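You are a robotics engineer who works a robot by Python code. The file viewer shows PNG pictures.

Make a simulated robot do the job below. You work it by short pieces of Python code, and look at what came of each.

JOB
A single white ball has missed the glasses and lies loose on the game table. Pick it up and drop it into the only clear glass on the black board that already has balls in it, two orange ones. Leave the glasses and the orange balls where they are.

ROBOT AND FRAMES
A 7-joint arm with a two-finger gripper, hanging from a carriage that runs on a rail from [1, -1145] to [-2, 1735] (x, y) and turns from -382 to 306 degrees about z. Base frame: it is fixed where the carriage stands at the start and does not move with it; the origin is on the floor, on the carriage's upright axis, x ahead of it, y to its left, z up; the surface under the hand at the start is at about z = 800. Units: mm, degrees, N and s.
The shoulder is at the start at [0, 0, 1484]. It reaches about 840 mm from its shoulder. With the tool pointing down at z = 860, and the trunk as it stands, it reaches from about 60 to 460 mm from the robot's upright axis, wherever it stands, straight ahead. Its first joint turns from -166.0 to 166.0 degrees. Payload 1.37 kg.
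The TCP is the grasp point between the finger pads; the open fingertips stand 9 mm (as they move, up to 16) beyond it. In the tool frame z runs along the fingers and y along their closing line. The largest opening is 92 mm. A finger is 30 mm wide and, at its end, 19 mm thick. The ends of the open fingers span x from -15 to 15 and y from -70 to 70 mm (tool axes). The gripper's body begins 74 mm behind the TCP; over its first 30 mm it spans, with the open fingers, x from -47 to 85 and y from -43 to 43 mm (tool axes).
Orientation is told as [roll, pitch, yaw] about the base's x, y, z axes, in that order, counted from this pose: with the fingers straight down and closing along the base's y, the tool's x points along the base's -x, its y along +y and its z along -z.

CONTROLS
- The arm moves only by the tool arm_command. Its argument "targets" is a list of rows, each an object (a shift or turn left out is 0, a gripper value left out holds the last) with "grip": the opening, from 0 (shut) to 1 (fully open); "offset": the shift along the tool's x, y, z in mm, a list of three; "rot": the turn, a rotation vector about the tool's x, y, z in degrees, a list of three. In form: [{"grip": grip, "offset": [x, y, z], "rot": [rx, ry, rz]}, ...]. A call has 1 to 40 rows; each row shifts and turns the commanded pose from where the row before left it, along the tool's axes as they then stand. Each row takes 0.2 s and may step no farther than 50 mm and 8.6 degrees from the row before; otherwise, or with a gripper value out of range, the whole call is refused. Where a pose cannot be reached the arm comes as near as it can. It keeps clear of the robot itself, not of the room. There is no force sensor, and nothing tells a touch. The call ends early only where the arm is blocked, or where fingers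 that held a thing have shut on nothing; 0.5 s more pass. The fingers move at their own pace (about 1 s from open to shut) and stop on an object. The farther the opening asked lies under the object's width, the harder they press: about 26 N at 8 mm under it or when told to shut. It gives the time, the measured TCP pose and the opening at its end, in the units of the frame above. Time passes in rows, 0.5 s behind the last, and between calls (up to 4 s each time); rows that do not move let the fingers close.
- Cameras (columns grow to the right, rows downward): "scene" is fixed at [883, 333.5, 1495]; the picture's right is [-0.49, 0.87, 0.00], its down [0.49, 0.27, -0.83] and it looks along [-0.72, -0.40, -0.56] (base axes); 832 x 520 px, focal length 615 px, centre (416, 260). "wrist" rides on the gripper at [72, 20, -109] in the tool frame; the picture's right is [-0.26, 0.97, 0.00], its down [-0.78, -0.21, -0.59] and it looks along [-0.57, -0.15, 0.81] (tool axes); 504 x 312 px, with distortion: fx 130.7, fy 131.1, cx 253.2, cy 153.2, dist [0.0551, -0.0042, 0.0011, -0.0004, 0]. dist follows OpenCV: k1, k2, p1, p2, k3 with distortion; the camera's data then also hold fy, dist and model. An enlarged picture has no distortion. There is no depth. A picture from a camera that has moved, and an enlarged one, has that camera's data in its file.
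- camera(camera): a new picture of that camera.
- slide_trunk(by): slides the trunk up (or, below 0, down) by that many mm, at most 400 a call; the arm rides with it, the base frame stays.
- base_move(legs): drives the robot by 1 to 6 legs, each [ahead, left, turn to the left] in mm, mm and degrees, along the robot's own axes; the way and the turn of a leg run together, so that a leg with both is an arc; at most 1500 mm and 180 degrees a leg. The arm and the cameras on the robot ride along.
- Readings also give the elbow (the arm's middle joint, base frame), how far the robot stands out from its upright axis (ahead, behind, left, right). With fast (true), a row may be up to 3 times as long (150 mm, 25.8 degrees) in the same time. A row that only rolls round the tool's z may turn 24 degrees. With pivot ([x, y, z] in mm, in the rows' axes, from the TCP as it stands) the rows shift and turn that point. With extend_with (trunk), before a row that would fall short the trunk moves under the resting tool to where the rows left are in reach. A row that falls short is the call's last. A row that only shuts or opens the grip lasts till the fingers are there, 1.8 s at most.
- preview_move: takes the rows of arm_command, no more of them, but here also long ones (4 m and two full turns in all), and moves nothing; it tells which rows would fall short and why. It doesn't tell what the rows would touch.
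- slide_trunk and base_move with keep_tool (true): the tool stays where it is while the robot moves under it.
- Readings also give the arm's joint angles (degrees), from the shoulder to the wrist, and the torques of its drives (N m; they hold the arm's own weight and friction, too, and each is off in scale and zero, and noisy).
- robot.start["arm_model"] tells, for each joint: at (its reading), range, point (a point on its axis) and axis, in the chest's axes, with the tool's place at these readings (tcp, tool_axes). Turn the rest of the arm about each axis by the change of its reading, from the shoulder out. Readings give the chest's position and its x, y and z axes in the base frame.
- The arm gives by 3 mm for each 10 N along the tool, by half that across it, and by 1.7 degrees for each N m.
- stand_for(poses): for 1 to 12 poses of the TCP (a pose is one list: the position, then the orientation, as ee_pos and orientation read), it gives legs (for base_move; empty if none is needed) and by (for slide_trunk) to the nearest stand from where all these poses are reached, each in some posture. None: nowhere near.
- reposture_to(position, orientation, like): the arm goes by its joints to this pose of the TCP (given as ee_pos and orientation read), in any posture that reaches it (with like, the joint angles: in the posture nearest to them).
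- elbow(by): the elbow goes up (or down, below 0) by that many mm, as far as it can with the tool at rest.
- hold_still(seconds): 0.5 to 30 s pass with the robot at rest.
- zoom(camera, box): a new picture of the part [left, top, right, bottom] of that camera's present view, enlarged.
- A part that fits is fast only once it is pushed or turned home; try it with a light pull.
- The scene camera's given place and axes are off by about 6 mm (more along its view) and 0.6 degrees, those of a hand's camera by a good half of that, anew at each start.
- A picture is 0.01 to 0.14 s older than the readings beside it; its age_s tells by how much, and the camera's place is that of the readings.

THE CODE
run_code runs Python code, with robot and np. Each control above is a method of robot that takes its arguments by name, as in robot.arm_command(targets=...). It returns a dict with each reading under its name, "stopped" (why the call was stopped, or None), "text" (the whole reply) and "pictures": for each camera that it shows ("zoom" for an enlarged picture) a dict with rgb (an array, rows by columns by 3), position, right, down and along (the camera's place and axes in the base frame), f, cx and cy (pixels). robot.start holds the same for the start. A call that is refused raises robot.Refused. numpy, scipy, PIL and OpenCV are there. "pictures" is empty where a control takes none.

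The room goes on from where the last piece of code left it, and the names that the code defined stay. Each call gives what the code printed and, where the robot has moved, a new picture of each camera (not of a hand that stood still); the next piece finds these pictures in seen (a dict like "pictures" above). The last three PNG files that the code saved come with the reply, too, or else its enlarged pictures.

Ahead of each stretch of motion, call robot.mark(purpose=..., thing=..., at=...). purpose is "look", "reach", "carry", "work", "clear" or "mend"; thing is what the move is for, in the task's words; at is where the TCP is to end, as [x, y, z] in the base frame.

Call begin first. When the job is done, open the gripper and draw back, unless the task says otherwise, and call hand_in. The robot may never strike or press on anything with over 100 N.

Request:
begin()

```text
The code runs in /workdir/runs/start0.
time_s: 0.0
ee_pos: [249.8, 162.5, 1000.1]
orientation: [-0.1, 0.0, 0.0]
finger_gap: 91.7
joint angles: [-44.9, -22.5, 32.1, 93.3, 0.0, -102.9, 44.9]
joint torques: [0.44, 9.06, 6.13, 8.8, -0.63, 0.01, -0.16]
elbow: [0.4, 3.0, 1194.3]
trunk travel left (down, up): [-523.0, 137.0]
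robot x, y, heading: [1.2, -1.7, -0.0]
stands out: [325.0, 122.0, 254.0, 122.0]
chest position: [-0.1, -0.4, 1485.1]
chest axes: [[1.0, 0.0, 0.0], [0.0, 1.0, 0.0], [0.0, 0.0, 1.0]]
at 0 s; pictures: scene, wrist
```

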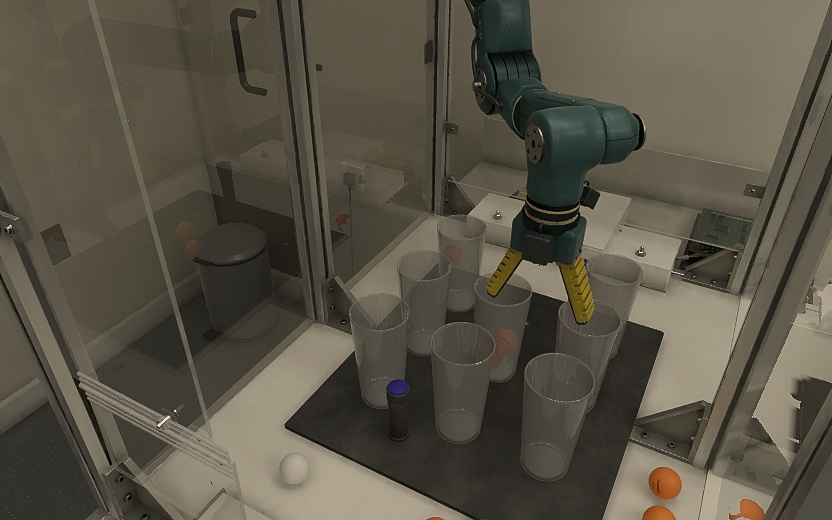

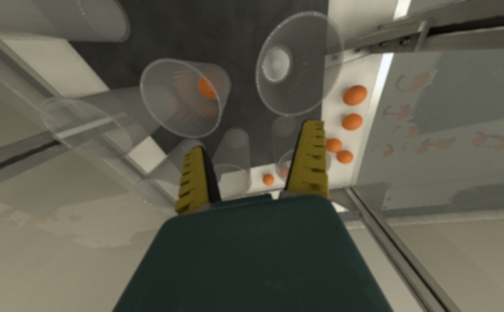

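```python
import json
from PIL import Image
s=robot.start
print({k:v for k,v in s.items() if k not in('pictures','text')})
for n,p in s['pictures'].items():
    print(n,{k:v for k,v in p.items() if k!='rgb'})
z1=robot.zoom(camera='scene',box=[260,190,700,520])
z2=robot.zoom(camera='scene',box=[400,200,600,400])
z3=robot.zoom(camera='wrist',box=[0,0,504,312])
for z in (z1,z2,z3):
    print(z['text']); print({k:v for k,v in z['pictures']['zoom'].items() if k!='rgb'}, z['pictures']['zoom']['rgb'].shape)
```

```text
{'stopped': None, 'time_s': 0.0, 'ee_pos': [249.8, 162.5, 1000.1], 'orientation': [-0.1, 0.0, 0.0], 'finger_gap': 91.7, 'joint angles': [-44.9, -22.5, 32.1, 93.3, 0.0, -102.9, 44.9], 'joint torques': [0.44, 9.06, 6.13, 8.8, -0.63, 0.01, -0.16], 'elbow': [0.4, 3.0, 1194.3], 'trunk travel left (down, up)': [-523.0, 137.0], 'robot x, y, heading': [1.2, -1.7, -0.0], 'stands out': [325.0, 122.0, 254.0, 122.0], 'chest position': [-0.1, -0.4, 1485.1], 'chest axes': [[1.0, 0.0, 0.0], [0.0, 1.0, 0.0], [0.0, 0.0, 1.0]], 'arm_model': {'at': [-44.88, -22.52, 32.1, 93.3, 0.0, -102.88, 44.88], 'range': [[-164.0, 164.0], [-66.0, 124.0], [-26.0, 95.0], [2.0, 147.0], [-164.0, 164.0], [-115.0, 115.0], [-172.0, 172.0]], 'point': [[0.0, 0.0, 98.3], [0.0, 0.0, 0.0], [-42.3, -42.1, -144.0], [0.6, 0.6, -291.8], [70.5, 70.2, -305.2], [249.9, 163.6, -261.1], [249.9, 163.6, -331.1]], 'axis': [[0.0, 0.0, -1.0], [0.7056, -0.7086, 0.0], [0.7056, -0.7086, 0.0], [0.7056, -0.7086, 0.0], [0.6908, 0.6878, 0.2229], [0.7056, -0.7086, 0.0], [0.0, -0.0001, -1.0]], 'slides': [False, False, False, False, False, False, False], 'tcp': [249.9, 163.6, -484.1], 'tool_axes': [[-1.0, 0.0001, 0.0], [0.0001, 1.0, -0.0001], [0.0, -0.0001, -1.0]]}}
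scene {'position': array([ 883. ,  333.5, 1495. ]), 'right': array([-0.4871,  0.8733,  0.    ]), 'down': array([ 0.4875,  0.2719, -0.8297]), 'along': array([-0.7246, -0.4042, -0.5582]), 'f': 614.8, 'cx': 416.0, 'cy': 260.0, 'age_s': 0.098}
wrist {'position': array([ 178.3,  182.2, 1108.4]), 'right': array([2.624e-01, 9.650e-01, 5.000e-04]), 'down': array([ 0.7795, -0.2122,  0.5894]), 'along': array([ 0.5689, -0.1543, -0.8078]), 'f': 130.7, 'cx': 253.2, 'cy': 153.2, 'fy': 131.1, 'dist': array([ 0.0551, -0.0042,  0.0011, -0.0004,  0.    ]), 'model': 'radial', 'age_s': 0.101}
1.58 times; it has an f, cx and cy of its own
{'position': array([ 883. ,  333.5, 1495. ]), 'right': array([-0.4871,  0.8733,  0.    ]), 'down': array([ 0.4875,  0.2719, -0.8297]), 'along': array([-0.7246, -0.4042, -0.5582]), 'f': 968.7, 'cx': 315.2, 'cy': 110.3, 'age_s': 0.098} (520, 832, 3)
2.60 times; it has an f, cx and cy of its own
{'position': array([ 883. ,  333.5, 1495. ]), 'right': array([-0.4871,  0.8733,  0.    ]), 'down': array([ 0.4875,  0.2719, -0.8297]), 'along': array([-0.7246, -0.4042, -0.5582]), 'f': 1598.4, 'cx': 197.6, 'cy': 156.0, 'age_s': 0.098} (520, 832, 3)
1.07 times; it has an f, cx and cy of its own
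{'position': array([ 178.3,  182.2, 1108.4]), 'right': array([2.624e-01, 9.650e-01, 5.000e-04]), 'down': array([ 0.7795, -0.2122,  0.5894]), 'along': array([ 0.5689, -0.1543, -0.8078]), 'f': 139.6, 'cx': 252.5, 'cy': 154.2, 'age_s': 0.101} (313, 504, 3)
at 0 s; pictures: 002_zoom.png, 003_zoom.png, 004_zoom.png
```

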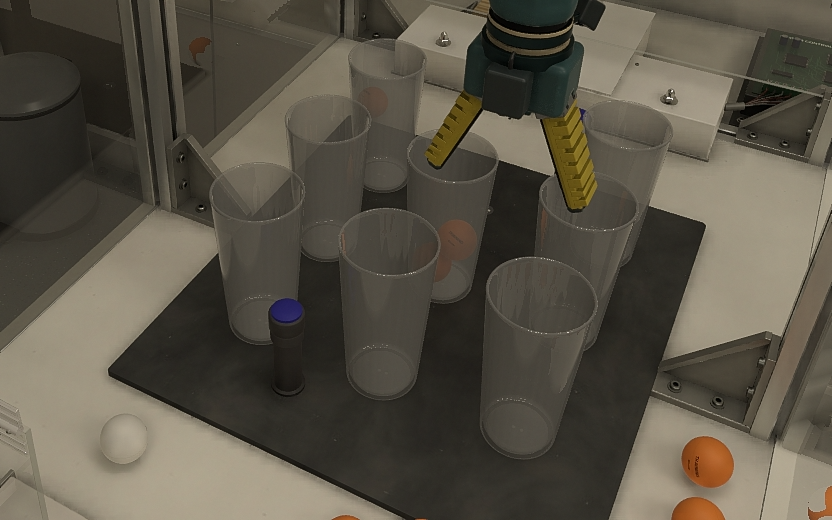

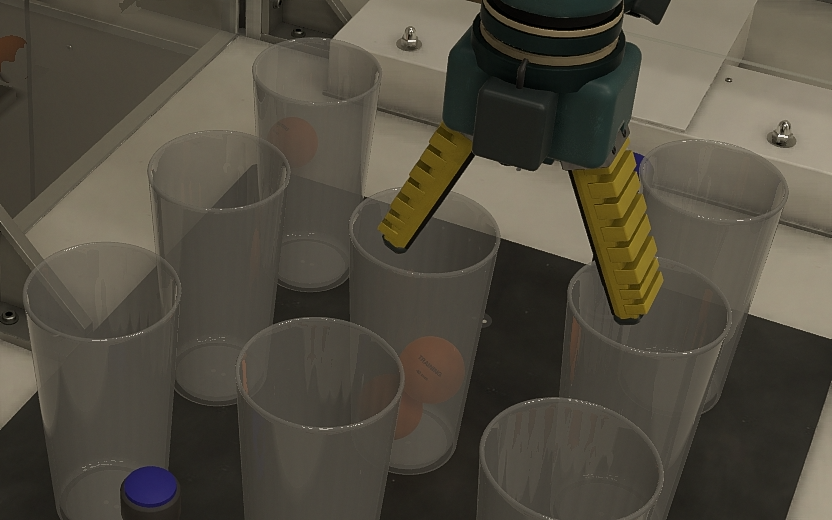

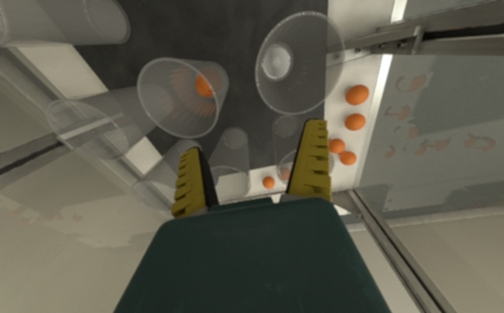

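```python
import cv2
def ray(p,u,v):
    if 'dist' in p and p.get('dist') is not None:
        K=np.array([[p['f'],0,p['cx']],[0,p.get('fy',p['f']),p['cy']],[0,0,1.]])
        x,y=cv2.undistortPoints(np.array([[[u,v]]],float),K,np.array(p['dist'],float))[0,0]
    else:
        x=(u-p['cx'])/p['f']; y=(v-p['cy'])/p['f']
    d=np.array(p['along'])+x*np.array(p['right'])+y*np.array(p['down'])
    return np.array(p['position'],float), d/np.linalg.norm(d)
def onz(p,u,v,z):
    o,d=ray(p,u,v); return o+d*(z-o[2])/d[2]
def proj(p,P):
    q=np.array(P,float)-p['position']
    x=q@p['right']/(q@p['along']); y=q@p['down']/(q@p['along'])
    if 'dist' in p and p.get('dist') is not None:
        k1,k2,p1,p2,k3=p['dist']; r2=x*x+y*y; k=1+k1*r2+k2*r2*r2+k3*r2**3
        x,y=x*k+2*p1*x*y+p2*(r2+2*x*x), y*k+p1*(r2+2*y*y)+2*p2*x*y
    return np.array([p['cx']+p['f']*x,p['cy']+p.get('fy',p['f'])*y])
def tri(rs):
    A=np.zeros((3,3));b=np.zeros(3)
    for o,d in rs:
        M=np.eye(3)-np.outer(d,d);A+=M;b+=M@o
    P=np.linalg.solve(A,b)
    return P,[np.linalg.norm(np.cross(P-o,d)) for o,d in rs]
S0=s['pictures']['scene'];W0=s['pictures']['wrist']
zb=robot.zoom(camera='scene',box=[225,425,364,512])['pictures']['zoom']
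zw=robot.zoom(camera='wrist',box=[120,0,380,160])['pictures']['zoom']
zg=robot.zoom(camera='scene',box=[410,260,618,390])['pictures']['zoom']
for z in (zb,zw,zg): print({k:v for k,v in z.items() if k!='rgb'})
print(onz(S0,294,468,820),onz(S0,294,468,810))
```

```text
{'position': array([ 883. ,  333.5, 1495. ]), 'right': array([-0.4871,  0.8733,  0.    ]), 'down': array([ 0.4875,  0.2719, -0.8297]), 'along': array([-0.7246, -0.4042, -0.5582]), 'f': 3674.4, 'cx': 1142.2, 'cy': -986.2, 'age_s': 0.098}
{'position': array([ 178.3,  182.2, 1108.4]), 'right': array([2.624e-01, 9.650e-01, 5.000e-04]), 'down': array([ 0.7795, -0.2122,  0.5894]), 'along': array([ 0.5689, -0.1543, -0.8078]), 'f': 265.2, 'cx': 257.4, 'cy': 295.9, 'age_s': 0.101}
{'position': array([ 883. ,  333.5, 1495. ]), 'right': array([-0.4871,  0.8733,  0.    ]), 'down': array([ 0.4875,  0.2719, -0.8297]), 'along': array([-0.7246, -0.4042, -0.5582]), 'f': 2459.1, 'cx': 24.0, 'cy': 0.0, 'age_s': 0.098}
[510.45374506 -57.14847851 820.        ] [504.93454128 -62.93586337 810.        ]
at 0 s; pictures: 005_zoom.png, 006_zoom.png, 007_zoom.png
```

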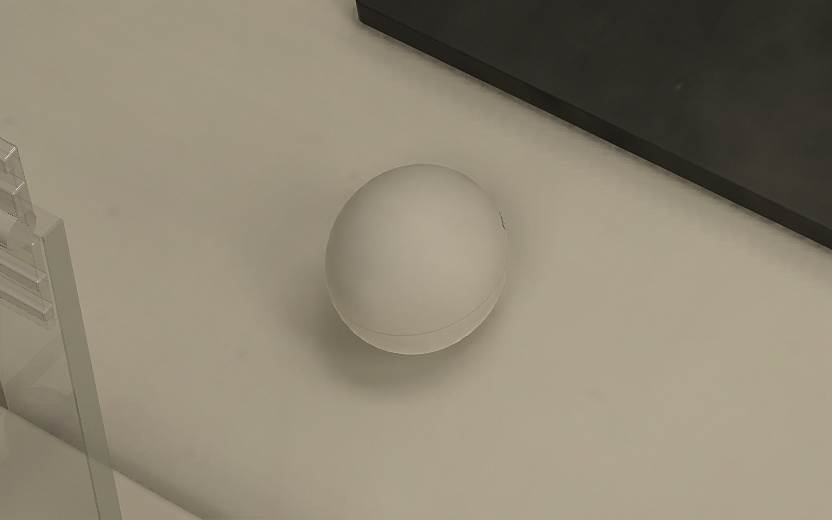

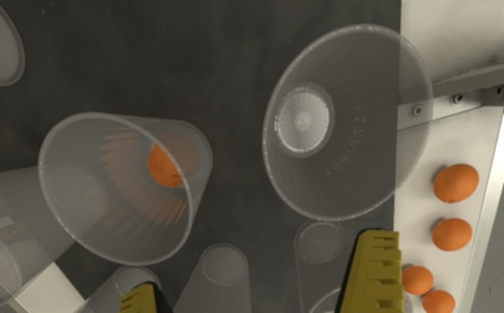

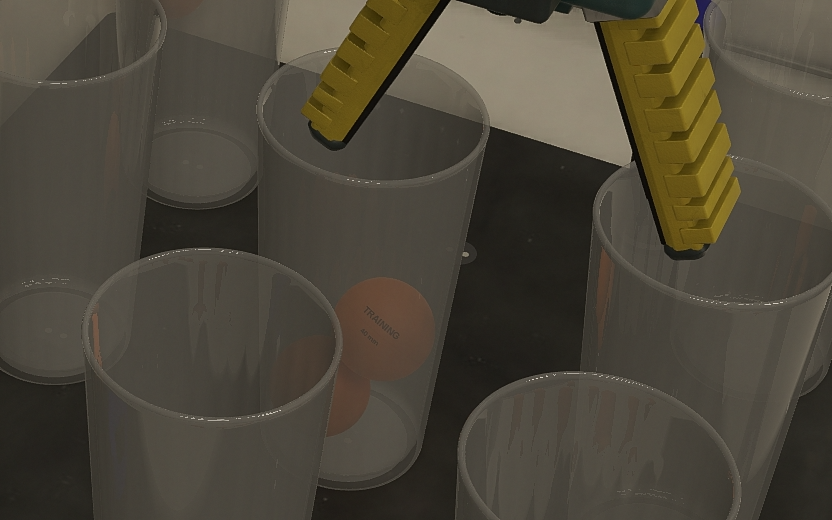

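```python
from scipy.optimize import least_squares
def cone(p,pts):
    D=np.array([ray(p,u,v)[1] for u,v in pts])
    a=np.linalg.lstsq(D,np.ones(len(D)),rcond=None)[0]
    c=1/np.linalg.norm(a); return a*c,np.arccos(c)
a,th=cone(zb,[(420,164),(326,260),(413,354),(508,255),(354,191),(484,188),(352,326),(481,325)])
print(a,np.degrees(th),zb['position']+a*20/np.sin(th))
# orange ball right
print(tri([ray(S0,665,483),ray(zw,455,183)]))
print(tri([ray(S0,659,520),ray(zw,452,234)]))
def fitrim(views,x0,z=None):
    def res(x):
        r=[]
        for p,pts in views:
            for u,v in pts:
                P=onz(p,u,v,x[2] if z is None else z); r.append(np.hypot(P[0]-x[0],P[1]-x[1])-x[3])
        return r
    o=least_squares(res,x0);return o.x,np.round(o.fun,1)
rs=[(259,108),(288,156),(330,174),(385,182),(440,174),(478,152),(488,122),(470,87),(430,62),(300,58),(272,78)]
rw=[(41,165),(52,128),(95,113),(140,127),(175,163),(191,210),(178,250),(140,265),(95,252),(58,215)]
print(fitrim([(zg,rs),(zw,rw)],[200,50,950,42]))
print(fitrim([(zg,rs)],[200,50,950,42],950),fitrim([(zw,rw)],[200,50,950,42],950))
za=robot.zoom(camera='scene',box=[0,320,320,520])['pictures']['zoom']
zc=robot.zoom(camera='scene',box=[560,350,832,520])['pictures']['zoom']
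zd=robot.zoom(camera='wrist',box=[100,110,400,240])['pictures']['zoom']
```

```text
[-0.43167482 -0.45094244 -0.78122197] 1.308204781169865 [504.84368974 -61.53514811 810.63296966]
(array([296.94974063, 367.86296033, 815.80504333]), [np.float64(4.226478975566963), np.float64(4.226478975567077)])
(array([355.8443012 , 371.7857104 , 817.91714048]), [np.float64(3.8063505128459303), np.float64(3.806350512845906)])
(array([199.39559357,  98.18508529, 965.7138662 ,  39.36976297]), array([ 3.4,  2.3,  0.2, -1.1, -1.4, -0.4, -0.1,  0.7,  1.7,  4.6,  3.9,
       -4.3, -1.8, -0.6,  0.7,  0.6,  0.7,  0.8, -1. , -3.3, -5.6]))
(array([178.03852672,  88.59843885, 950.        ,  42.10365592]), array([-0. ,  0.7, -0.3, -0.6, -0.2,  0.7,  0.3, -0.1, -0.5,  0.4, -0.2])) (array([202.20394406,  92.21484253, 950.05936943,  42.0615792 ]), array([-0.4,  1. ,  0.4,  0.4, -0.8, -0.8,  0.5,  0.8,  0.3, -1.3]))
at 0 s; pictures: 008_zoom.png, 009_zoom.png, 010_zoom.png
```

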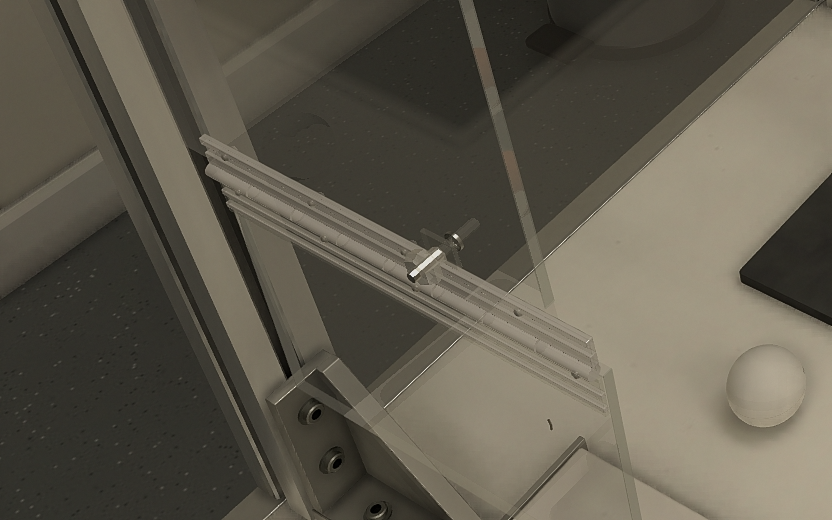

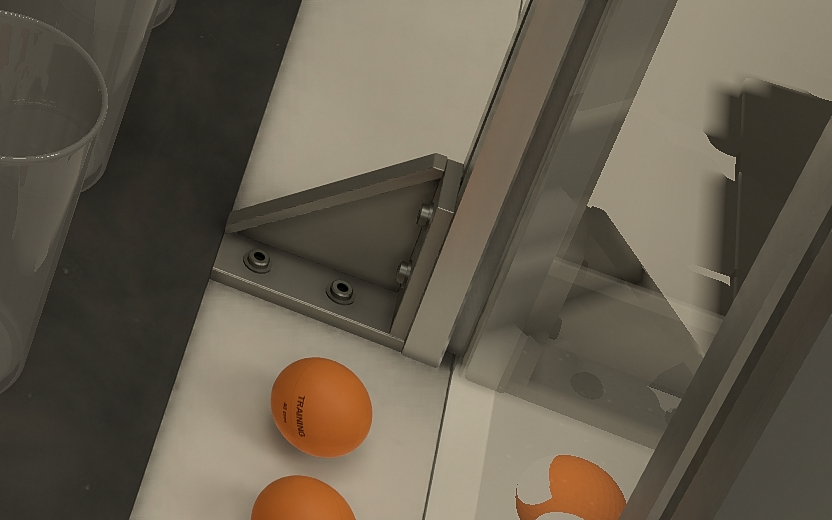

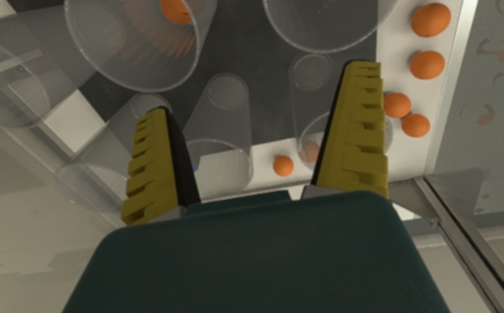

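```python
print('board corner',onz(S0,286,426,800),onz(S0,663,333,800),onz(S0,604,519,800),onz(S0,430,515,800))
print('table edge',onz(za,390,405,792),onz(za,815,10,792))
print('front strip',onz(za,585,445,795),onz(za,710,518,795))
print('bracket',onz(za,280,495,792))
for n,(u,v) in dict(a=(382,392),b=(458,426),c=(545,461),d=(427,343),e=(460,301),f=(497,367),post=(399,435)).items():
    print(n,onz(S0,u,v,803).round())
for n,(u,v) in dict(a=(379,311),b=(463,344),c=(560,378),d=(424,266),e=(461,226),f=(503,290),g=(589,318),h=(613,268)).items():
    print(n,onz(S0,u,v,955).round(),onz(S0,u,v,965).round())
print('post top',[onz(S0,398,387,z).round() for z in (880,890,900)])
for x in (590,610,630):
    for u,v in ((205,135),(592,340),(610,370),(637,518)):
        o,d=ray(za,u,v); print(x,(u,v),(o+d*(x-o[0])/d[0]).round())
print(robot.stand_for(poses=[[505,-61,812,0,0,0],[505,-61,1010,0,0,0],[195,95,1000,0,0,0]]))
ze=robot.zoom(camera='scene',box=[420,0,740,330])['pictures']['zoom']
zf=robot.zoom(camera='scene',box=[0,0,420,520])['pictures']['zoom']
zh=robot.zoom(camera='scene',box=[470,240,610,330])['pictures']['zoom']
```

```text
board corner [ 447.6620023  -124.46893134  800.        ] [-29.68517015 311.21115236 800.        ] [371.41254378 316.18998451 800.        ] [472.09106069 124.35480261 800.        ]
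table edge [ 599.33564868 -234.7825269   792.        ] [ 236.33947086 -235.58491855  792.        ]
front strip [ 569.29603642 -127.67644169  795.        ] [570.18511821 -46.21248894 795.        ]
bracket [ 661.95505802 -240.29357591  792.        ]
a [326. -37. 803.]
b [329.  94. 803.]
c [326. 223. 803.]
d [194. -30. 803.]
e [ 63. -31. 803.]
f [190.  95. 803.]
post [384.  28. 803.]
a [319. -40. 955.] [329. -34. 965.]
b [324.  92. 955.] [334.  97. 965.]
c [322. 223. 955.] [333. 225. 965.]
d [191. -39. 955.] [203. -32. 965.]
e [ 53. -41. 955.] [ 69. -34. 965.]
f [189.  92. 955.] [202.  97. 965.]
g [191. 221. 955.] [204. 223. 965.]
h [ 53. 219. 955.] [ 69. 221. 965.]
post top [array([369.,  19., 880.]), array([377.,  24., 890.]), array([386.,  29., 900.])]
590 (205, 135) [ 590. -329.  931.]
590 (592, 340) [590. -72. 932.]
590 (610, 370) [590. -65. 916.]
590 (637, 518) [590. -73. 801.]
610 (205, 135) [ 610. -284.  970.]
610 (592, 340) [610. -45. 970.]
610 (610, 370) [610. -38. 955.]
610 (637, 518) [610. -45. 849.]
630 (205, 135) [ 630. -239. 1008.]
630 (592, 340) [ 630.  -17. 1008.]
630 (610, 370) [630. -11. 995.]
630 (637, 518) [630. -18. 896.]
{'stopped': None, 'text': 'legs: None\nby: None', 'legs': None, 'by': None, 'pictures': {}}
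at 0 s; pictures: scene, wrist, 012_zoom.png, 013_zoom.png, 014_zoom.png
```

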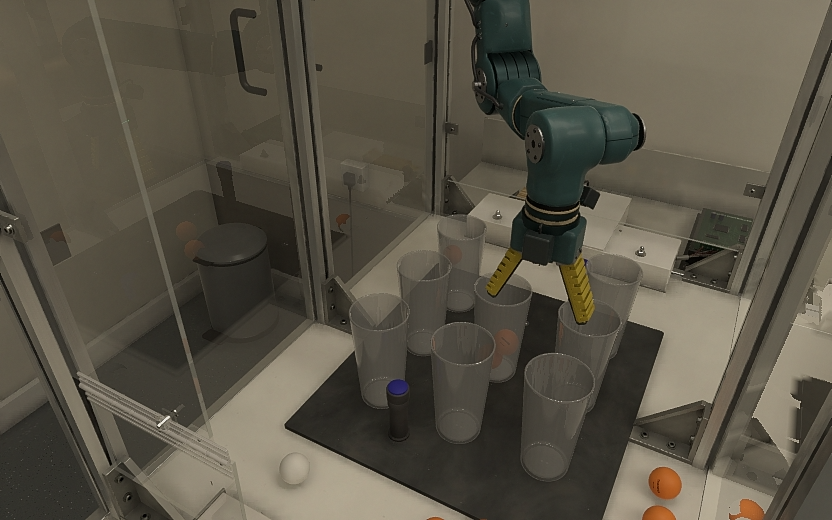

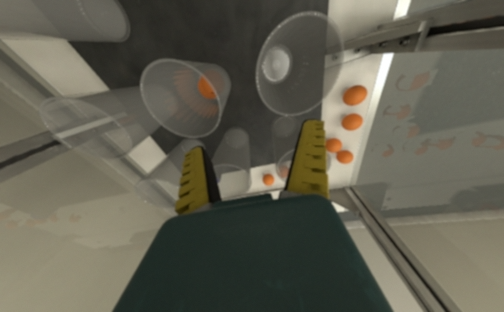

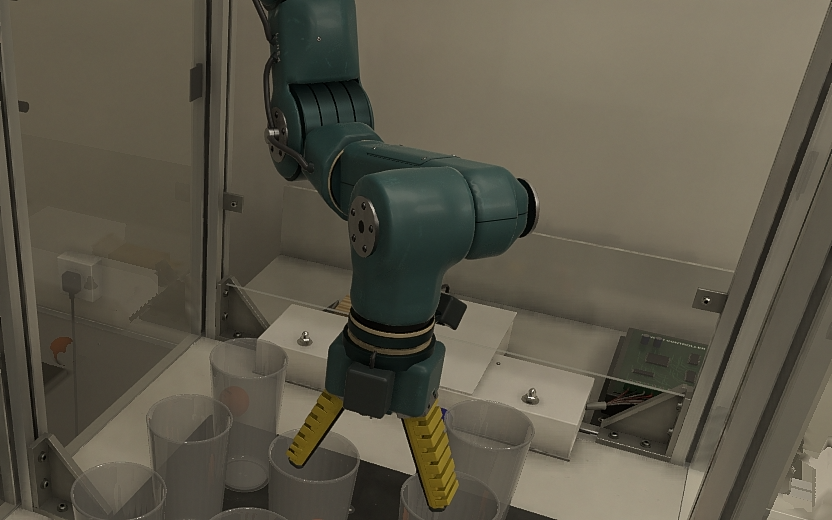

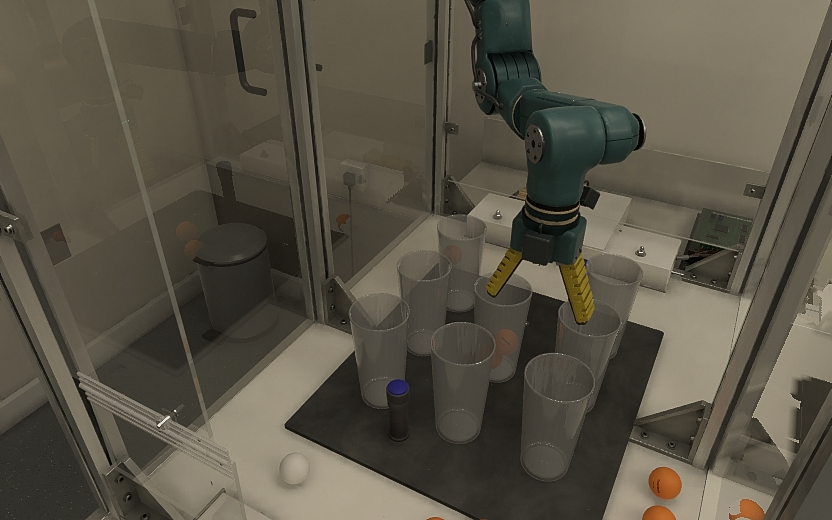

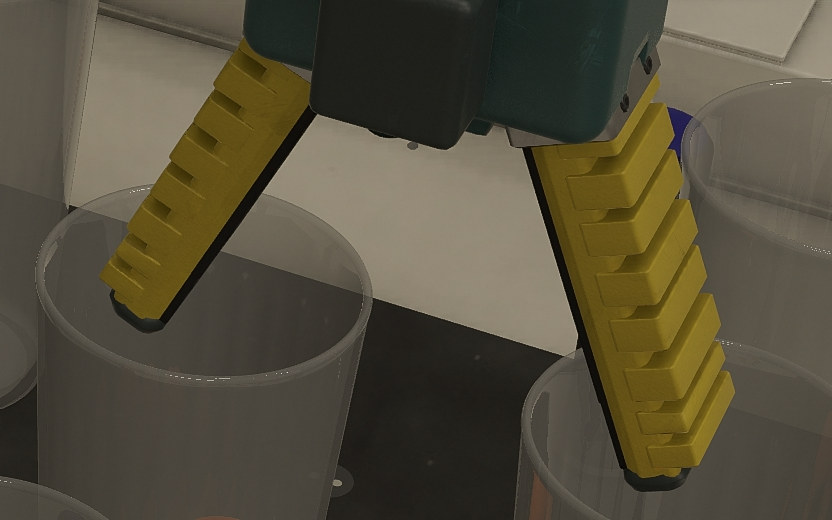

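```python
from scipy.spatial.transform import Rotation as Rot
R0=np.diag([-1.,1,-1])
def Rm(o): return Rot.from_euler('xyz',o,degrees=True).as_matrix()@R0
def ori(R): return Rot.from_matrix(R@R0.T).as_euler('xyz',degrees=True)
def row(p0,Ra,p1,Rb,g=None):
    r={'offset':(Ra.T@(np.array(p1,float)-p0)).tolist(),'rot':Rot.from_matrix(Ra.T@Rb).as_rotvec(degrees=True).tolist()}
    if g is not None:r['grip']=float(g)
    return r
for P in ([505,-61,812,0,0,0],[505,-61,1010,0,0,0],[195,95,1000,0,0,0],[505,-61,812,0,-10,0],[505,-61,812,0,-20,0],[505,-61,812,0,-30,0],[505,-61,812,0,0,90],[505,-61,812,0,0,-90]):
    print(P,robot.stand_for(poses=[P])['text'].replace('\n',' '))
p0=np.array(s['ee_pos']);Ra=Rm(s['orientation'])
print(robot.preview_move(targets=[row(p0,Ra,[505,-61,1000],R0),row(np.array([505,-61,1000.]),R0,[505,-61,812],R0)])['text'])
```

```text
[505, -61, 812, 0, 0, 0] legs: [] by: -400.0
[505, -61, 1010, 0, 0, 0] legs: [] by: -200.0
[195, 95, 1000, 0, 0, 0] legs: [] by: 0.0
[505, -61, 812, 0, -10, 0] legs: [] by: -300.0
[505, -61, 812, 0, -20, 0] legs: [] by: -300.0
[505, -61, 812, 0, -30, 0] legs: [] by: -200.0
[505, -61, 812, 0, 0, 90] legs: [] by: -400.0
[505, -61, 812, 0, 0, -90] legs: [] by: -400.0
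would fall short: row 2 (row 2: the arm is stretched; short by 109.0 mm and 0.0 degrees; the last pose is in reach with the trunk moved by -200.0 mm; with extend_with the robot looks for a place from which the rows are in reach)
at 0 s; pictures: scene, wrist
```

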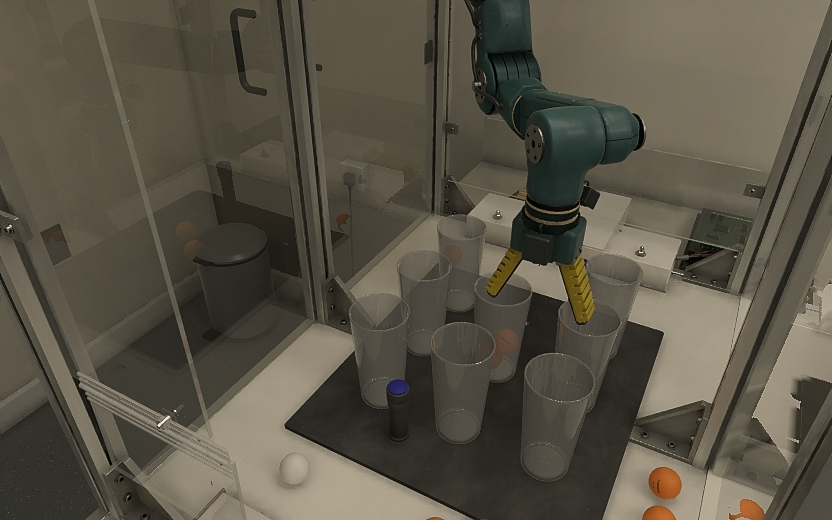

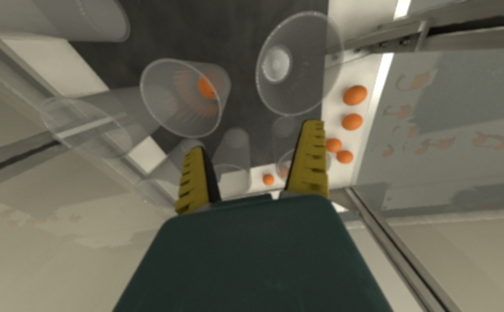

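```python
M=s['arm_model'];q0=np.array(M['at']);PT=np.array(M['point']);AX=np.array(M['axis']);AX/=np.linalg.norm(AX,axis=1)[:,None];RG=np.array(M['range'])
def fk(q,chest):
    R=np.eye(3);t=np.zeros(3);pts=[]
    for i in range(7):
        pts.append(R@PT[i]+t+chest)
        Ri=Rot.from_rotvec(AX[i]*np.radians(q[i]-q0[i])).as_matrix()
        t=t+R@(PT[i]-Ri@PT[i]);R=R@Ri
    return R@np.array(M['tcp'])+t+chest,R@np.array(M['tool_axes']).T,np.array(pts)
def ik(P,R,chest,qi):
    def res(q):
        p,r,_=fk(q,chest)
        return np.r_[p-P,5*Rot.from_matrix(r.T@R).as_rotvec(degrees=True),0.01*(q-qi)]
    o=least_squares(res,np.clip(qi,RG[:,0]+.1,RG[:,1]-.1),bounds=(RG[:,0],RG[:,1]))
    return o.x,np.linalg.norm(o.fun[:6])
np.set_printoptions(suppress=True,precision=1,linewidth=160)
for dz in (0,-80,-110,-130,-150,-170,-200):
    ch=np.array([0,-0.4,1485.+dz]);print('trunk',dz)
    for P,o in (([250,162,1000],[0,0,0]),([505,-61,1020],[0,0,0]),([508,-61,811],[0,0,0]),([508,-61,811],[0,-10,0]),([508,-61,811],[0,-20,0]),([198,96,990],[0,0,0]),([198,96,1020],[0,0,0])):
        q,e=ik(np.array(P,float),Rm(o),ch,q0);pts=fk(q,ch)[2]
        print('  ',P,o,q,round(e,1),'j3',pts[2],'elb',pts[3])
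```

```text
trunk 0
   [250, 162, 1000] [0, 0, 0] [ -44.7  -22.6   32.    93.3    0.  -102.7   44.7] 0.0 j3 [ -42.6  -42.5 1341.1] elb [   0.1   -0.3 1193.1]
   [505, -61, 1020] [0, 0, 0] [  0.   30.3  14.   48.7   0.  -92.9  -0. ] 0.0 j3 [  78.6   -0.4 1350.4] elb [ 212.4   -0.5 1263.3]
   [508, -61, 811] [0, 0, 0] [ -0.8  47.  -12.7  19.5  -0.5 -48.2   1.1] 61.5 j3 [ 114.     1.1 1378.7] elb [ 230.9    2.6 1269.9]
   [508, -61, 811] [0, -10, 0] [ -0.5  45.  -12.7  19.5  -0.5 -38.7   0.9] 40.5 j3 [ 110.2    0.6 1374.8] elb [ 223.2    1.6 1261.9]
   [508, -61, 811] [0, -20, 0] [ -0.3  42.4 -12.7  19.5  -0.3 -28.    0.5] 24.2 j3 [ 105.2    0.1 1370. ] elb [ 213.     0.6 1252.1]
   [198, 96, 990] [0, 0, 0] [-41.9 -38.   30.6 106.2   0.  -98.8  41.9] 0.0 j3 [ -71.5  -64.5 1362.2] elb [ -60.6  -54.7 1203.2]
   [198, 96, 1020] [0, 0, 0] [ -41.9  -39.    33.2  110.1    0.  -104.3   41.9] 0.0 j3 [ -73.1  -65.9 1363.9] elb [ -58.9  -53.2 1205.3]
trunk -80
   [250, 162, 1000] [0, 0, 0] [ -44.7  -27.5   47.1   95.4    0.  -115.    44.7] 0.0 j3 [ -51.2  -51.1 1266.8] elb [   9.4    8.9 1131.7]
   [505, -61, 1020] [0, 0, 0] [   0.    28.1   22.3   55.9    0.  -106.3   -0. ] 0.0 j3 [  73.3   -0.4 1267.5] elb [ 215.7   -0.5 1195. ]
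   [508, -61, 811] [0, 0, 0] [ -0.2  53.4 -12.7  19.5  -0.2 -58.5   0.3] 17.1 j3 [ 125.2    0.  1312.2] elb [ 253.5    0.5 1217.1]
   [508, -61, 811] [0, -10, 0] [  0.   37.6  -2.2  32.1   0.  -57.5  -0. ] 0.0 j3 [  95.1   -0.4 1281.5] elb [ 213.8   -0.5 1174.7]
   [508, -61, 811] [0, -20, 0] [  0.   22.6   5.4  44.9   0.  -52.9  -0. ] 0.0 j3 [  59.8   -0.4 1261.1] elb [ 163.8   -0.5 1139.9]
   [198, 96, 990] [0, 0, 0] [ -41.9  -39.5   37.7  115.5    0.  -113.7   41.9] 0.0 j3 [ -73.8  -66.6 1284.7] elb [ -51.3  -46.4 1127.9]
   [198, 96, 1020] [0, 0, 0] [ -41.9  -49.2   55.1  109.1    0.  -115.    41.9] 0.0 j3 [ -87.8  -79.1 1303.1] elb [ -49.9  -45.1 1151.7]
trunk -110
   [250, 162, 1000] [0, 0, 0] [ -44.7  -36.9   66.3   85.7    0.  -115.    44.7] 0.0 j3 [ -66.6  -66.3 1250.4] elb [   9.4    8.9 1131.7]
   [505, -61, 1020] [0, 0, 0] [   0.    28.5   24.7   57.5    0.  -110.7   -0. ] 0.0 j3 [  74.4   -0.4 1238. ] elb [ 220.2   -0.5 1172.9]
   [508, -61, 811] [0, 0, 0] [ -0.   55.9 -12.6  19.6  -0.  -62.7   0. ] 2.5 j3 [ 129.2   -0.4 1287.7] elb [ 261.7   -0.4 1198.6]
   [508, -61, 811] [0, -10, 0] [  0.   29.2   5.5  42.2   0.  -66.9  -0. ] 0.0 j3 [  76.1   -0.4 1239. ] elb [ 193.7   -0.5 1130.9]
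   [508, -61, 811] [0, -20, 0] [  0.   17.5  10.4  52.2   0.  -60.1  -0. ] 0.0 j3 [  46.9   -0.4 1226.3] elb [ 150.9   -0.5 1105.2]
   [198, 96, 990] [0, 0, 0] [ -41.9  -49.2   55.1  109.1    0.  -115.    41.9] 0.0 j3 [ -87.8  -79.1 1273.1] elb [ -49.9  -45.1 1121.7]
   [198, 96, 1020] [0, 0, 0] [ -41.9  -59.7   72.1  102.6    0.  -115.    41.9] 0.0 j3 [-100.2  -90.2 1296.4] elb [ -49.9  -45.1 1151.7]
trunk -130
   [250, 162, 1000] [0, 0, 0] [ -44.7  -42.2   77.1   80.1    0.  -115.    44.7] 0.0 j3 [ -74.4  -74.  1239.5] elb [   9.4    8.9 1131.7]
   [505, -61, 1020] [0, 0, 0] [   0.    29.1   26.2   58.2    0.  -113.5   -0. ] 0.0 j3 [  75.9   -0.4 1218.9] elb [ 224.    -0.5 1159. ]
   [508, -61, 811] [0, 0, 0] [  0.   44.1  -1.7  31.    0.  -73.3  -0. ] 0.0 j3 [ 108.4   -0.4 1243. ] elb [ 239.2   -0.5 1151.4]
   [508, -61, 811] [0, -10, 0] [  0.   25.9   9.1  46.7   0.  -71.7  -0. ] 0.0 j3 [  68.1   -0.4 1214.8] elb [ 186.2   -0.5 1107.2]
   [508, -61, 811] [0, -20, 0] [  0.   15.1  13.3  56.    0.  -64.4  -0. ] 0.0 j3 [  40.6   -0.4 1204.5] elb [ 145.4   -0.5 1084. ]
   [198, 96, 990] [0, 0, 0] [ -41.9  -56.3   66.8  104.6    0.  -115.    41.9] 0.0 j3 [ -96.6  -87.  1268.6] elb [ -49.9  -45.1 1121.7]
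   [198, 96, 1020] [0, 0, 0] [ -41.9  -66.    81.5   99.5   -0.  -115.    41.9] 0.7 j3 [-106.   -95.4 1291.6] elb [ -49.8  -45.  1150.9]
trunk -150
   [250, 162, 1000] [0, 0, 0] [ -44.7  -46.9   86.9   75.     0.  -115.    44.7] 0.0 j3 [ -80.9  -80.5 1228.5] elb [   9.4    8.9 1131.7]
   [505, -61, 1020] [0, 0, 0] [   0.    28.    32.7   54.3    0.  -115.    -0. ] 0.0 j3 [  73.3   -0.4 1197.4] elb [ 226.3   -0.5 1151.7]
   [508, -61, 811] [0, 0, 0] [  0.   38.6   3.7  37.2   0.  -79.5  -0. ] 0.0 j3 [  97.3   -0.4 1213.2] elb [ 228.1   -0.5 1121.6]
   [508, -61, 811] [0, -10, 0] [  0.   23.5  12.1  50.5   0.  -76.   -0. ] 0.0 j3 [  62.1   -0.4 1192. ] elb [ 181.2   -0.5 1085.7]
   [508, -61, 811] [0, -20, 0] [  0.   13.2  15.8  59.4   0.  -68.4  -0. ] 0.0 j3 [  35.5   -0.4 1183.2] elb [ 141.7   -0.5 1063.9]
   [198, 96, 990] [0, 0, 0] [ -41.9  -63.    77.1  100.9    0.  -115.    41.9] 0.0 j3 [-103.5  -93.1 1264.3] elb [ -49.9  -45.1 1121.7]
   [198, 96, 1020] [0, 0, 0] [ -41.8  -66.    82.7  100.    -0.4 -115.    41.6] 15.2 j3 [-106.2  -95.2 1271.6] elb [ -47.8  -43.1 1132.4]
trunk -170
   [250, 162, 1000] [0, 0, 0] [ -44.7  -50.9   95.    71.1   -0.1 -115.    44.7] 1.8 j3 [ -85.9  -85.5 1216.6] elb [   9.     8.6 1129.2]
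   [505, -61, 1020] [0, 0, 0] [   0.   26.   43.   46.    0. -115.   -0.] 0.0 j3 [  68.3   -0.4 1174.9] elb [ 226.3   -0.5 1151.7]
   [508, -61, 811] [0, 0, 0] [  0.   35.2   7.6  41.6   0.  -84.4  -0. ] 0.0 j3 [  90.    -0.4 1187.7] elb [ 221.6   -0.5 1097.3]
   [508, -61, 811] [0, -10, 0] [  0.   21.6  14.8  53.7   0.  -80.   -0. ] 0.0 j3 [  57.4   -0.4 1170.1] elb [ 178.1   -0.5 1065.5]
   [508, -61, 811] [0, -20, 0] [  0.   11.7  18.1  62.4   0.  -72.2  -0. ] 0.0 j3 [  31.5   -0.4 1162.3] elb [ 139.5   -0.5 1044.6]
   [198, 96, 990] [0, 0, 0] [ -41.8  -66.    82.1   99.8   -0.2 -115.    41.7] 8.0 j3 [-106.1  -95.3 1251.6] elb [ -48.9  -44.1 1111.6]
   [198, 96, 1020] [0, 0, 0] [ -41.6  -66.    84.1  100.1   -0.7 -115.    41.3] 29.6 j3 [-106.5  -95.  1251.6] elb [ -45.4  -40.7 1114.3]
trunk -200
   [250, 162, 1000] [0, 0, 0] [ -45.2  -52.7   95.    75.9   -0.8 -115.    44.9] 23.1 j3 [ -87.4  -88.4 1190.6] elb [   4.7    4.4 1098.9]
   [505, -61, 1020] [0, 0, 0] [   0.    25.4   54.7   35.     0.  -115.    -0. ] 0.0 j3 [  66.8   -0.4 1144.1] elb [ 226.3   -0.5 1151.7]
   [508, -61, 811] [0, 0, 0] [  0.   32.   12.2  46.5   0.  -90.7  -0. ] 0.0 j3 [  82.7   -0.4 1152.9] elb [ 216.4   -0.5 1065.6]
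   [508, -61, 811] [0, -10, 0] [  0.   19.7  18.3  57.6   0.  -85.6  -0. ] 0.0 j3 [  52.5   -0.4 1138.2] elb [ 176.1   -0.5 1037.1]
   [508, -61, 811] [0, -20, 0] [  0.   10.1  21.4  66.1   0.  -77.6  -0. ] 0.0 j3 [  27.3   -0.4 1131.5] elb [ 138.5   -0.5 1016.9]
   [198, 96, 990] [0, 0, 0] [ -41.6  -66.    84.1  100.1   -0.7 -115.    41.3] 29.6 j3 [-106.5  -95.  1221.6] elb [ -45.4  -40.7 1084.3]
   [198, 96, 1020] [0, 0, 0] [ -41.3  -66.    87.2   99.1   -1.3 -115.    40.7] 50.6 j3 [-106.9  -94.4 1221.6] elb [ -40.   -35.6 1089. ]
at 0 s; pictures: none, as the robot has not moved
```

```python
from scipy.interpolate import BSpline
from scipy.spatial.transform import Slerp
def path(ctrl,Ra,Rb,g0=None,g1=None,step=42,nmin=3):
    ctrl=np.array(ctrl,float);n=len(ctrl);k=min(2,n-1)
    kn=np.r_[np.zeros(k),np.linspace(0,1,n-k+1),np.ones(k)]
    C=BSpline(kn,ctrl,k)(np.linspace(0,1,800))
    L=np.r_[0,np.cumsum(np.linalg.norm(np.diff(C,axis=0),axis=1))]
    N=nmin
    while True:
        i=np.arange(N)+.5
        w=np.sin(np.clip(np.minimum(i,N-i)/3.,0,1)*np.pi/2);w/=w.sum()
        if w.max()*L[-1]<=step:break
        N+=1
    f=np.clip(np.r_[0,np.cumsum(w)],0,1)
    P=np.array([np.interp(f*L[-1],L,C[:,j]) for j in range(3)]).T
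    Rs=Slerp([0,1],Rot.from_matrix([Ra,Rb]))(f).as_matrix()
    rows=[row(P[i],Rs[i],P[i+1],Rs[i+1],None if g1 is None else g0+(g1-g0)*f[i+1]) for i in range(N)]
    return rows,P,Rs
Rg=Rm([0,-10,30])
rows,P,Rs=path([p0,[330,93,1022],[500,-54,1022],[507,-60,978]],Ra,Rg,1.0,0.8)
print(P)
print(ik(np.array([508,-60,812.]),Rg,np.array([0,-.4,1375]),q0),ik(np.array([199,97,1005.]),Rg,np.array([0,-.4,1375]),q0))
pv=robot.preview_move(targets=rows);print(pv['text'])
if 'would fall short: row' not in pv['text']:
    robot.mark(purpose='reach',thing='white ball',at=[507,-60,814])
    r1=robot.arm_command(targets=rows);print(r1['text'])
```

```text
[[ 249.8  162.5 1000.1]
 [ 257.5  155.8 1002.2]
 [ 278.8  137.4 1007.3]
 [ 308.   112.1 1013. ]
 [ 338.3   85.8 1017.4]
 [ 368.8   59.5 1020.4]
 [ 399.3   33.1 1021.8]
 [ 429.8    6.7 1021.6]
 [ 460.2  -19.6 1017.8]
 [ 488.4  -43.9 1006.5]
 [ 504.3  -57.6  987.8]
 [ 507.   -60.   978. ]]
(array([  2.3,  32.1,   3.9,  40.8,   5.7, -68.5, -34. ]), np.float64(0.009321246894206329)) (array([ -44.5,  -45.3,   38.2,  127.3,   -2.7, -110.4,   13.4]), np.float64(0.0016285119428009426))
every row is in reach
time_s: 2.9
ee_pos: [507.2, -58.8, 979.1]
orientation: [0.2, -10.1, 30.0]
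finger_gap: 73.7
joint angles: [2.3, 22.1, 17.2, 50.2, 5.6, -81.0, -32.8]
joint torques: [-0.06, 22.03, 8.24, 9.23, -0.62, 0.27, -0.1]
elbow: [182.8, -7.6, 1240.5]
joints allow a turn about the tool's z of: [200.0, -140.0]
trunk travel left (down, up): [-523.0, 137.0]
robot x, y, heading: [1.2, -1.7, -0.0]
stands out: [548.0, 94.0, 98.0, 118.0]
chest position: [-0.1, -0.4, 1485.1]
chest axes: [[1.0, 0.0, 0.0], [0.0, 1.0, 0.0], [0.0, 0.0, 1.0]]
at 3 s; pictures: scene, wrist
```

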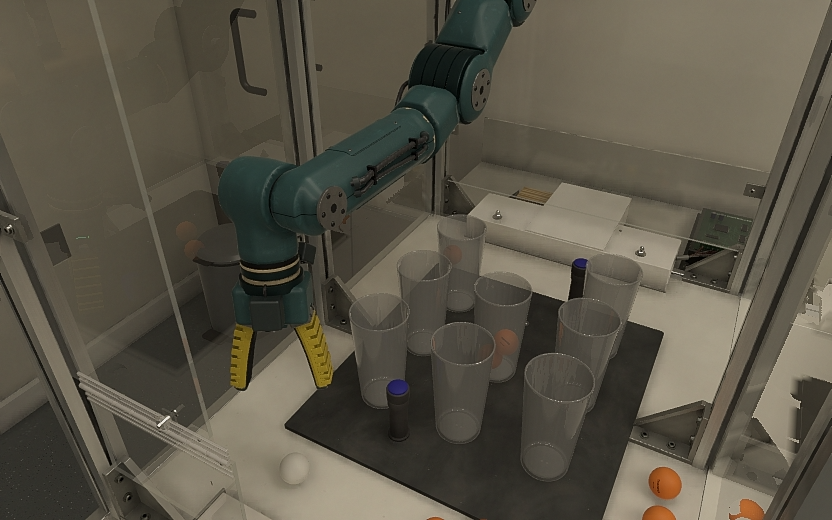

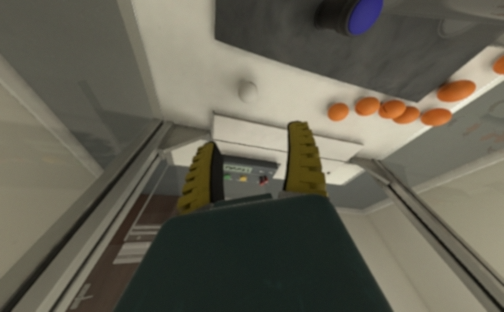

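```python
W1=seen['wrist'];S1=seen['scene']
w1=robot.zoom(camera='wrist',box=[195,25,315,125])['pictures']['zoom']
g1=robot.zoom(camera='scene',box=[410,260,618,390])['pictures']['zoom']
f1=robot.zoom(camera='scene',box=[180,230,440,400])['pictures']['zoom']
print({k:v for k,v in w1.items() if k!='rgb'})
print(tri([(zb['position'],a),ray(W1,248,91)]))
print(tri([ray(S0,286,426),ray(W1,215,39)]))
print(tri([ray(S0,398,387),ray(W1,366,13)]))
```

```text
{'position': array([ 418.8,  -88. , 1071.5]), 'right': array([-0.3,  1. ,  0. ]), 'down': array([0.7, 0.1, 0.7]), 'along': array([ 0.7,  0.2, -0.7]), 'f': 431.0, 'cx': 246.0, 'cy': 404.2, 'age_s': 0.107}
(array([509.4, -59.1, 817.3]), [np.float64(1.7027887293627508), np.float64(1.7027887293628245)])
(array([ 454.3, -121.1,  808.7]), [np.float64(2.5918204501275097), np.float64(2.5918204501274453)])
(array([387.8,  24.8, 895. ]), [np.float64(5.464297562490138), np.float64(5.464297562490098)])
at 3 s; pictures: 029_zoom.png, 030_zoom.png, 031_zoom.png
```

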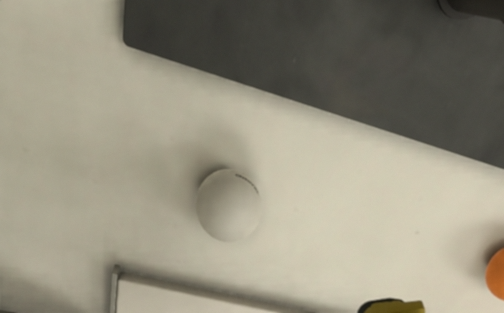

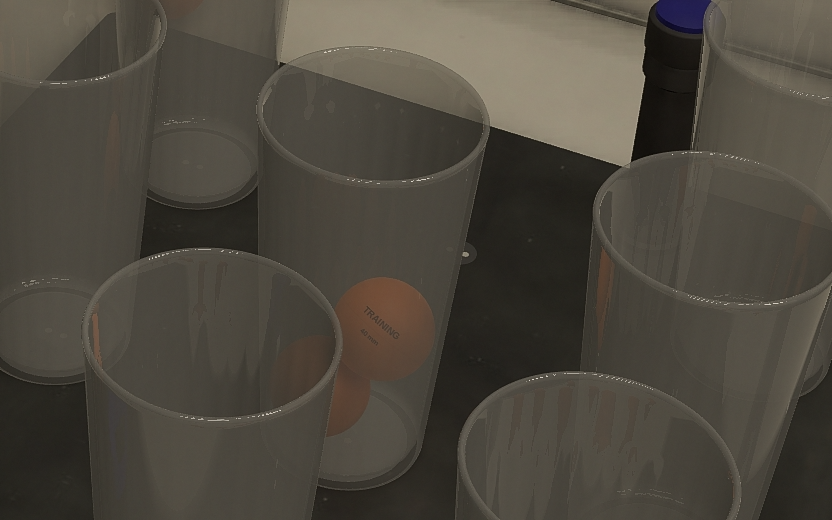

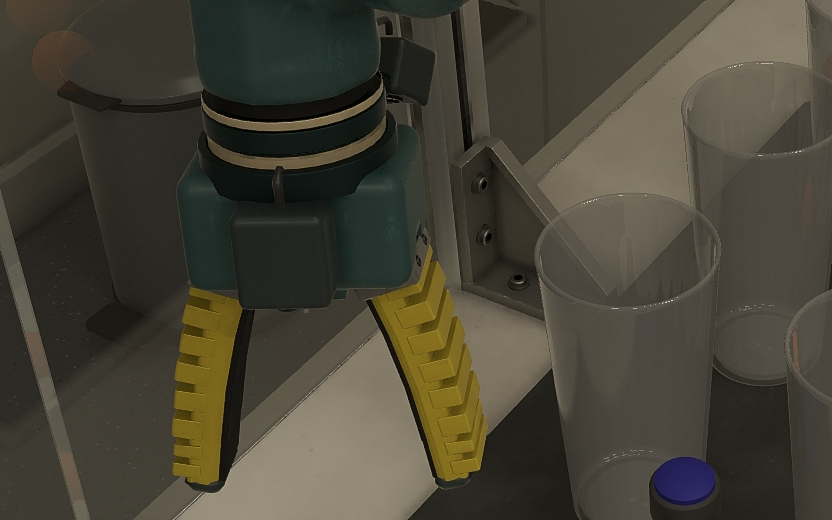

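```python
robot.mark(purpose='reach',thing='white ball',at=[509,-59,819])
r2=robot.slide_trunk(by=-105);print(r2['text'])
```

```text
time_s: 4.6
ee_pos: [505.4, -59.0, 872.7]
orientation: [0.2, -10.1, 30.0]
finger_gap: 73.7
joint angles: [2.3, 22.3, 16.5, 50.8, 5.6, -81.2, -32.8]
joint torques: [0.44, 23.51, 7.96, 8.76, -0.55, 0.3, -0.19]
elbow: [183.1, -9.3, 1133.0]
trunk travel left (down, up): [-418.0, 242.0]
robot x, y, heading: [1.2, -1.7, -0.0]
stands out: [548.0, 94.0, 98.0, 118.0]
chest position: [-0.2, -0.1, 1379.6]
chest axes: [[1.0, 0.0, 0.0], [0.0, 1.0, 0.0], [0.0, 0.0, 1.0]]
at 5 s; pictures: scene, wrist
```

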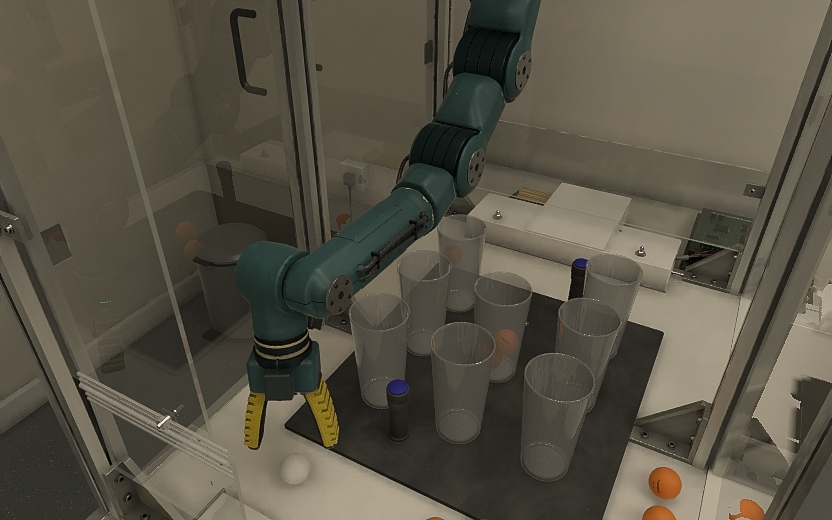

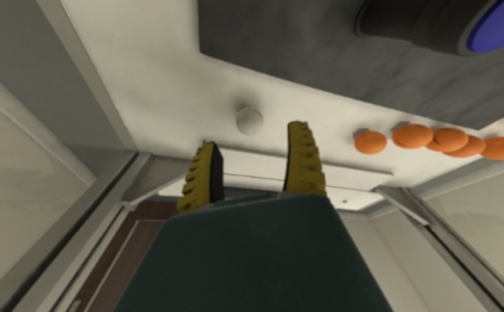

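```python
W2=seen['wrist'];S2=seen['scene']
w2=robot.zoom(camera='wrist',box=[205,92,295,148])['pictures']['zoom']
f2=robot.zoom(camera='scene',box=[190,370,398,500])['pictures']['zoom']
w2b=robot.zoom(camera='wrist',box=[160,25,250,81])['pictures']['zoom']
print(tri([(zb['position'],a),ray(W2,249,121)]))
print(tri([ray(w1,229,204),ray(W2,249,121)]))
```

```text
(array([509. , -60.1, 816.5]), [np.float64(2.0955252818098415), np.float64(2.095525281809853)])
(array([515.3, -59.8, 808. ]), [np.float64(0.5622057470213134), np.float64(0.5622057470213434)])
at 5 s; pictures: 034_zoom.png, 035_zoom.png, 036_zoom.png
```

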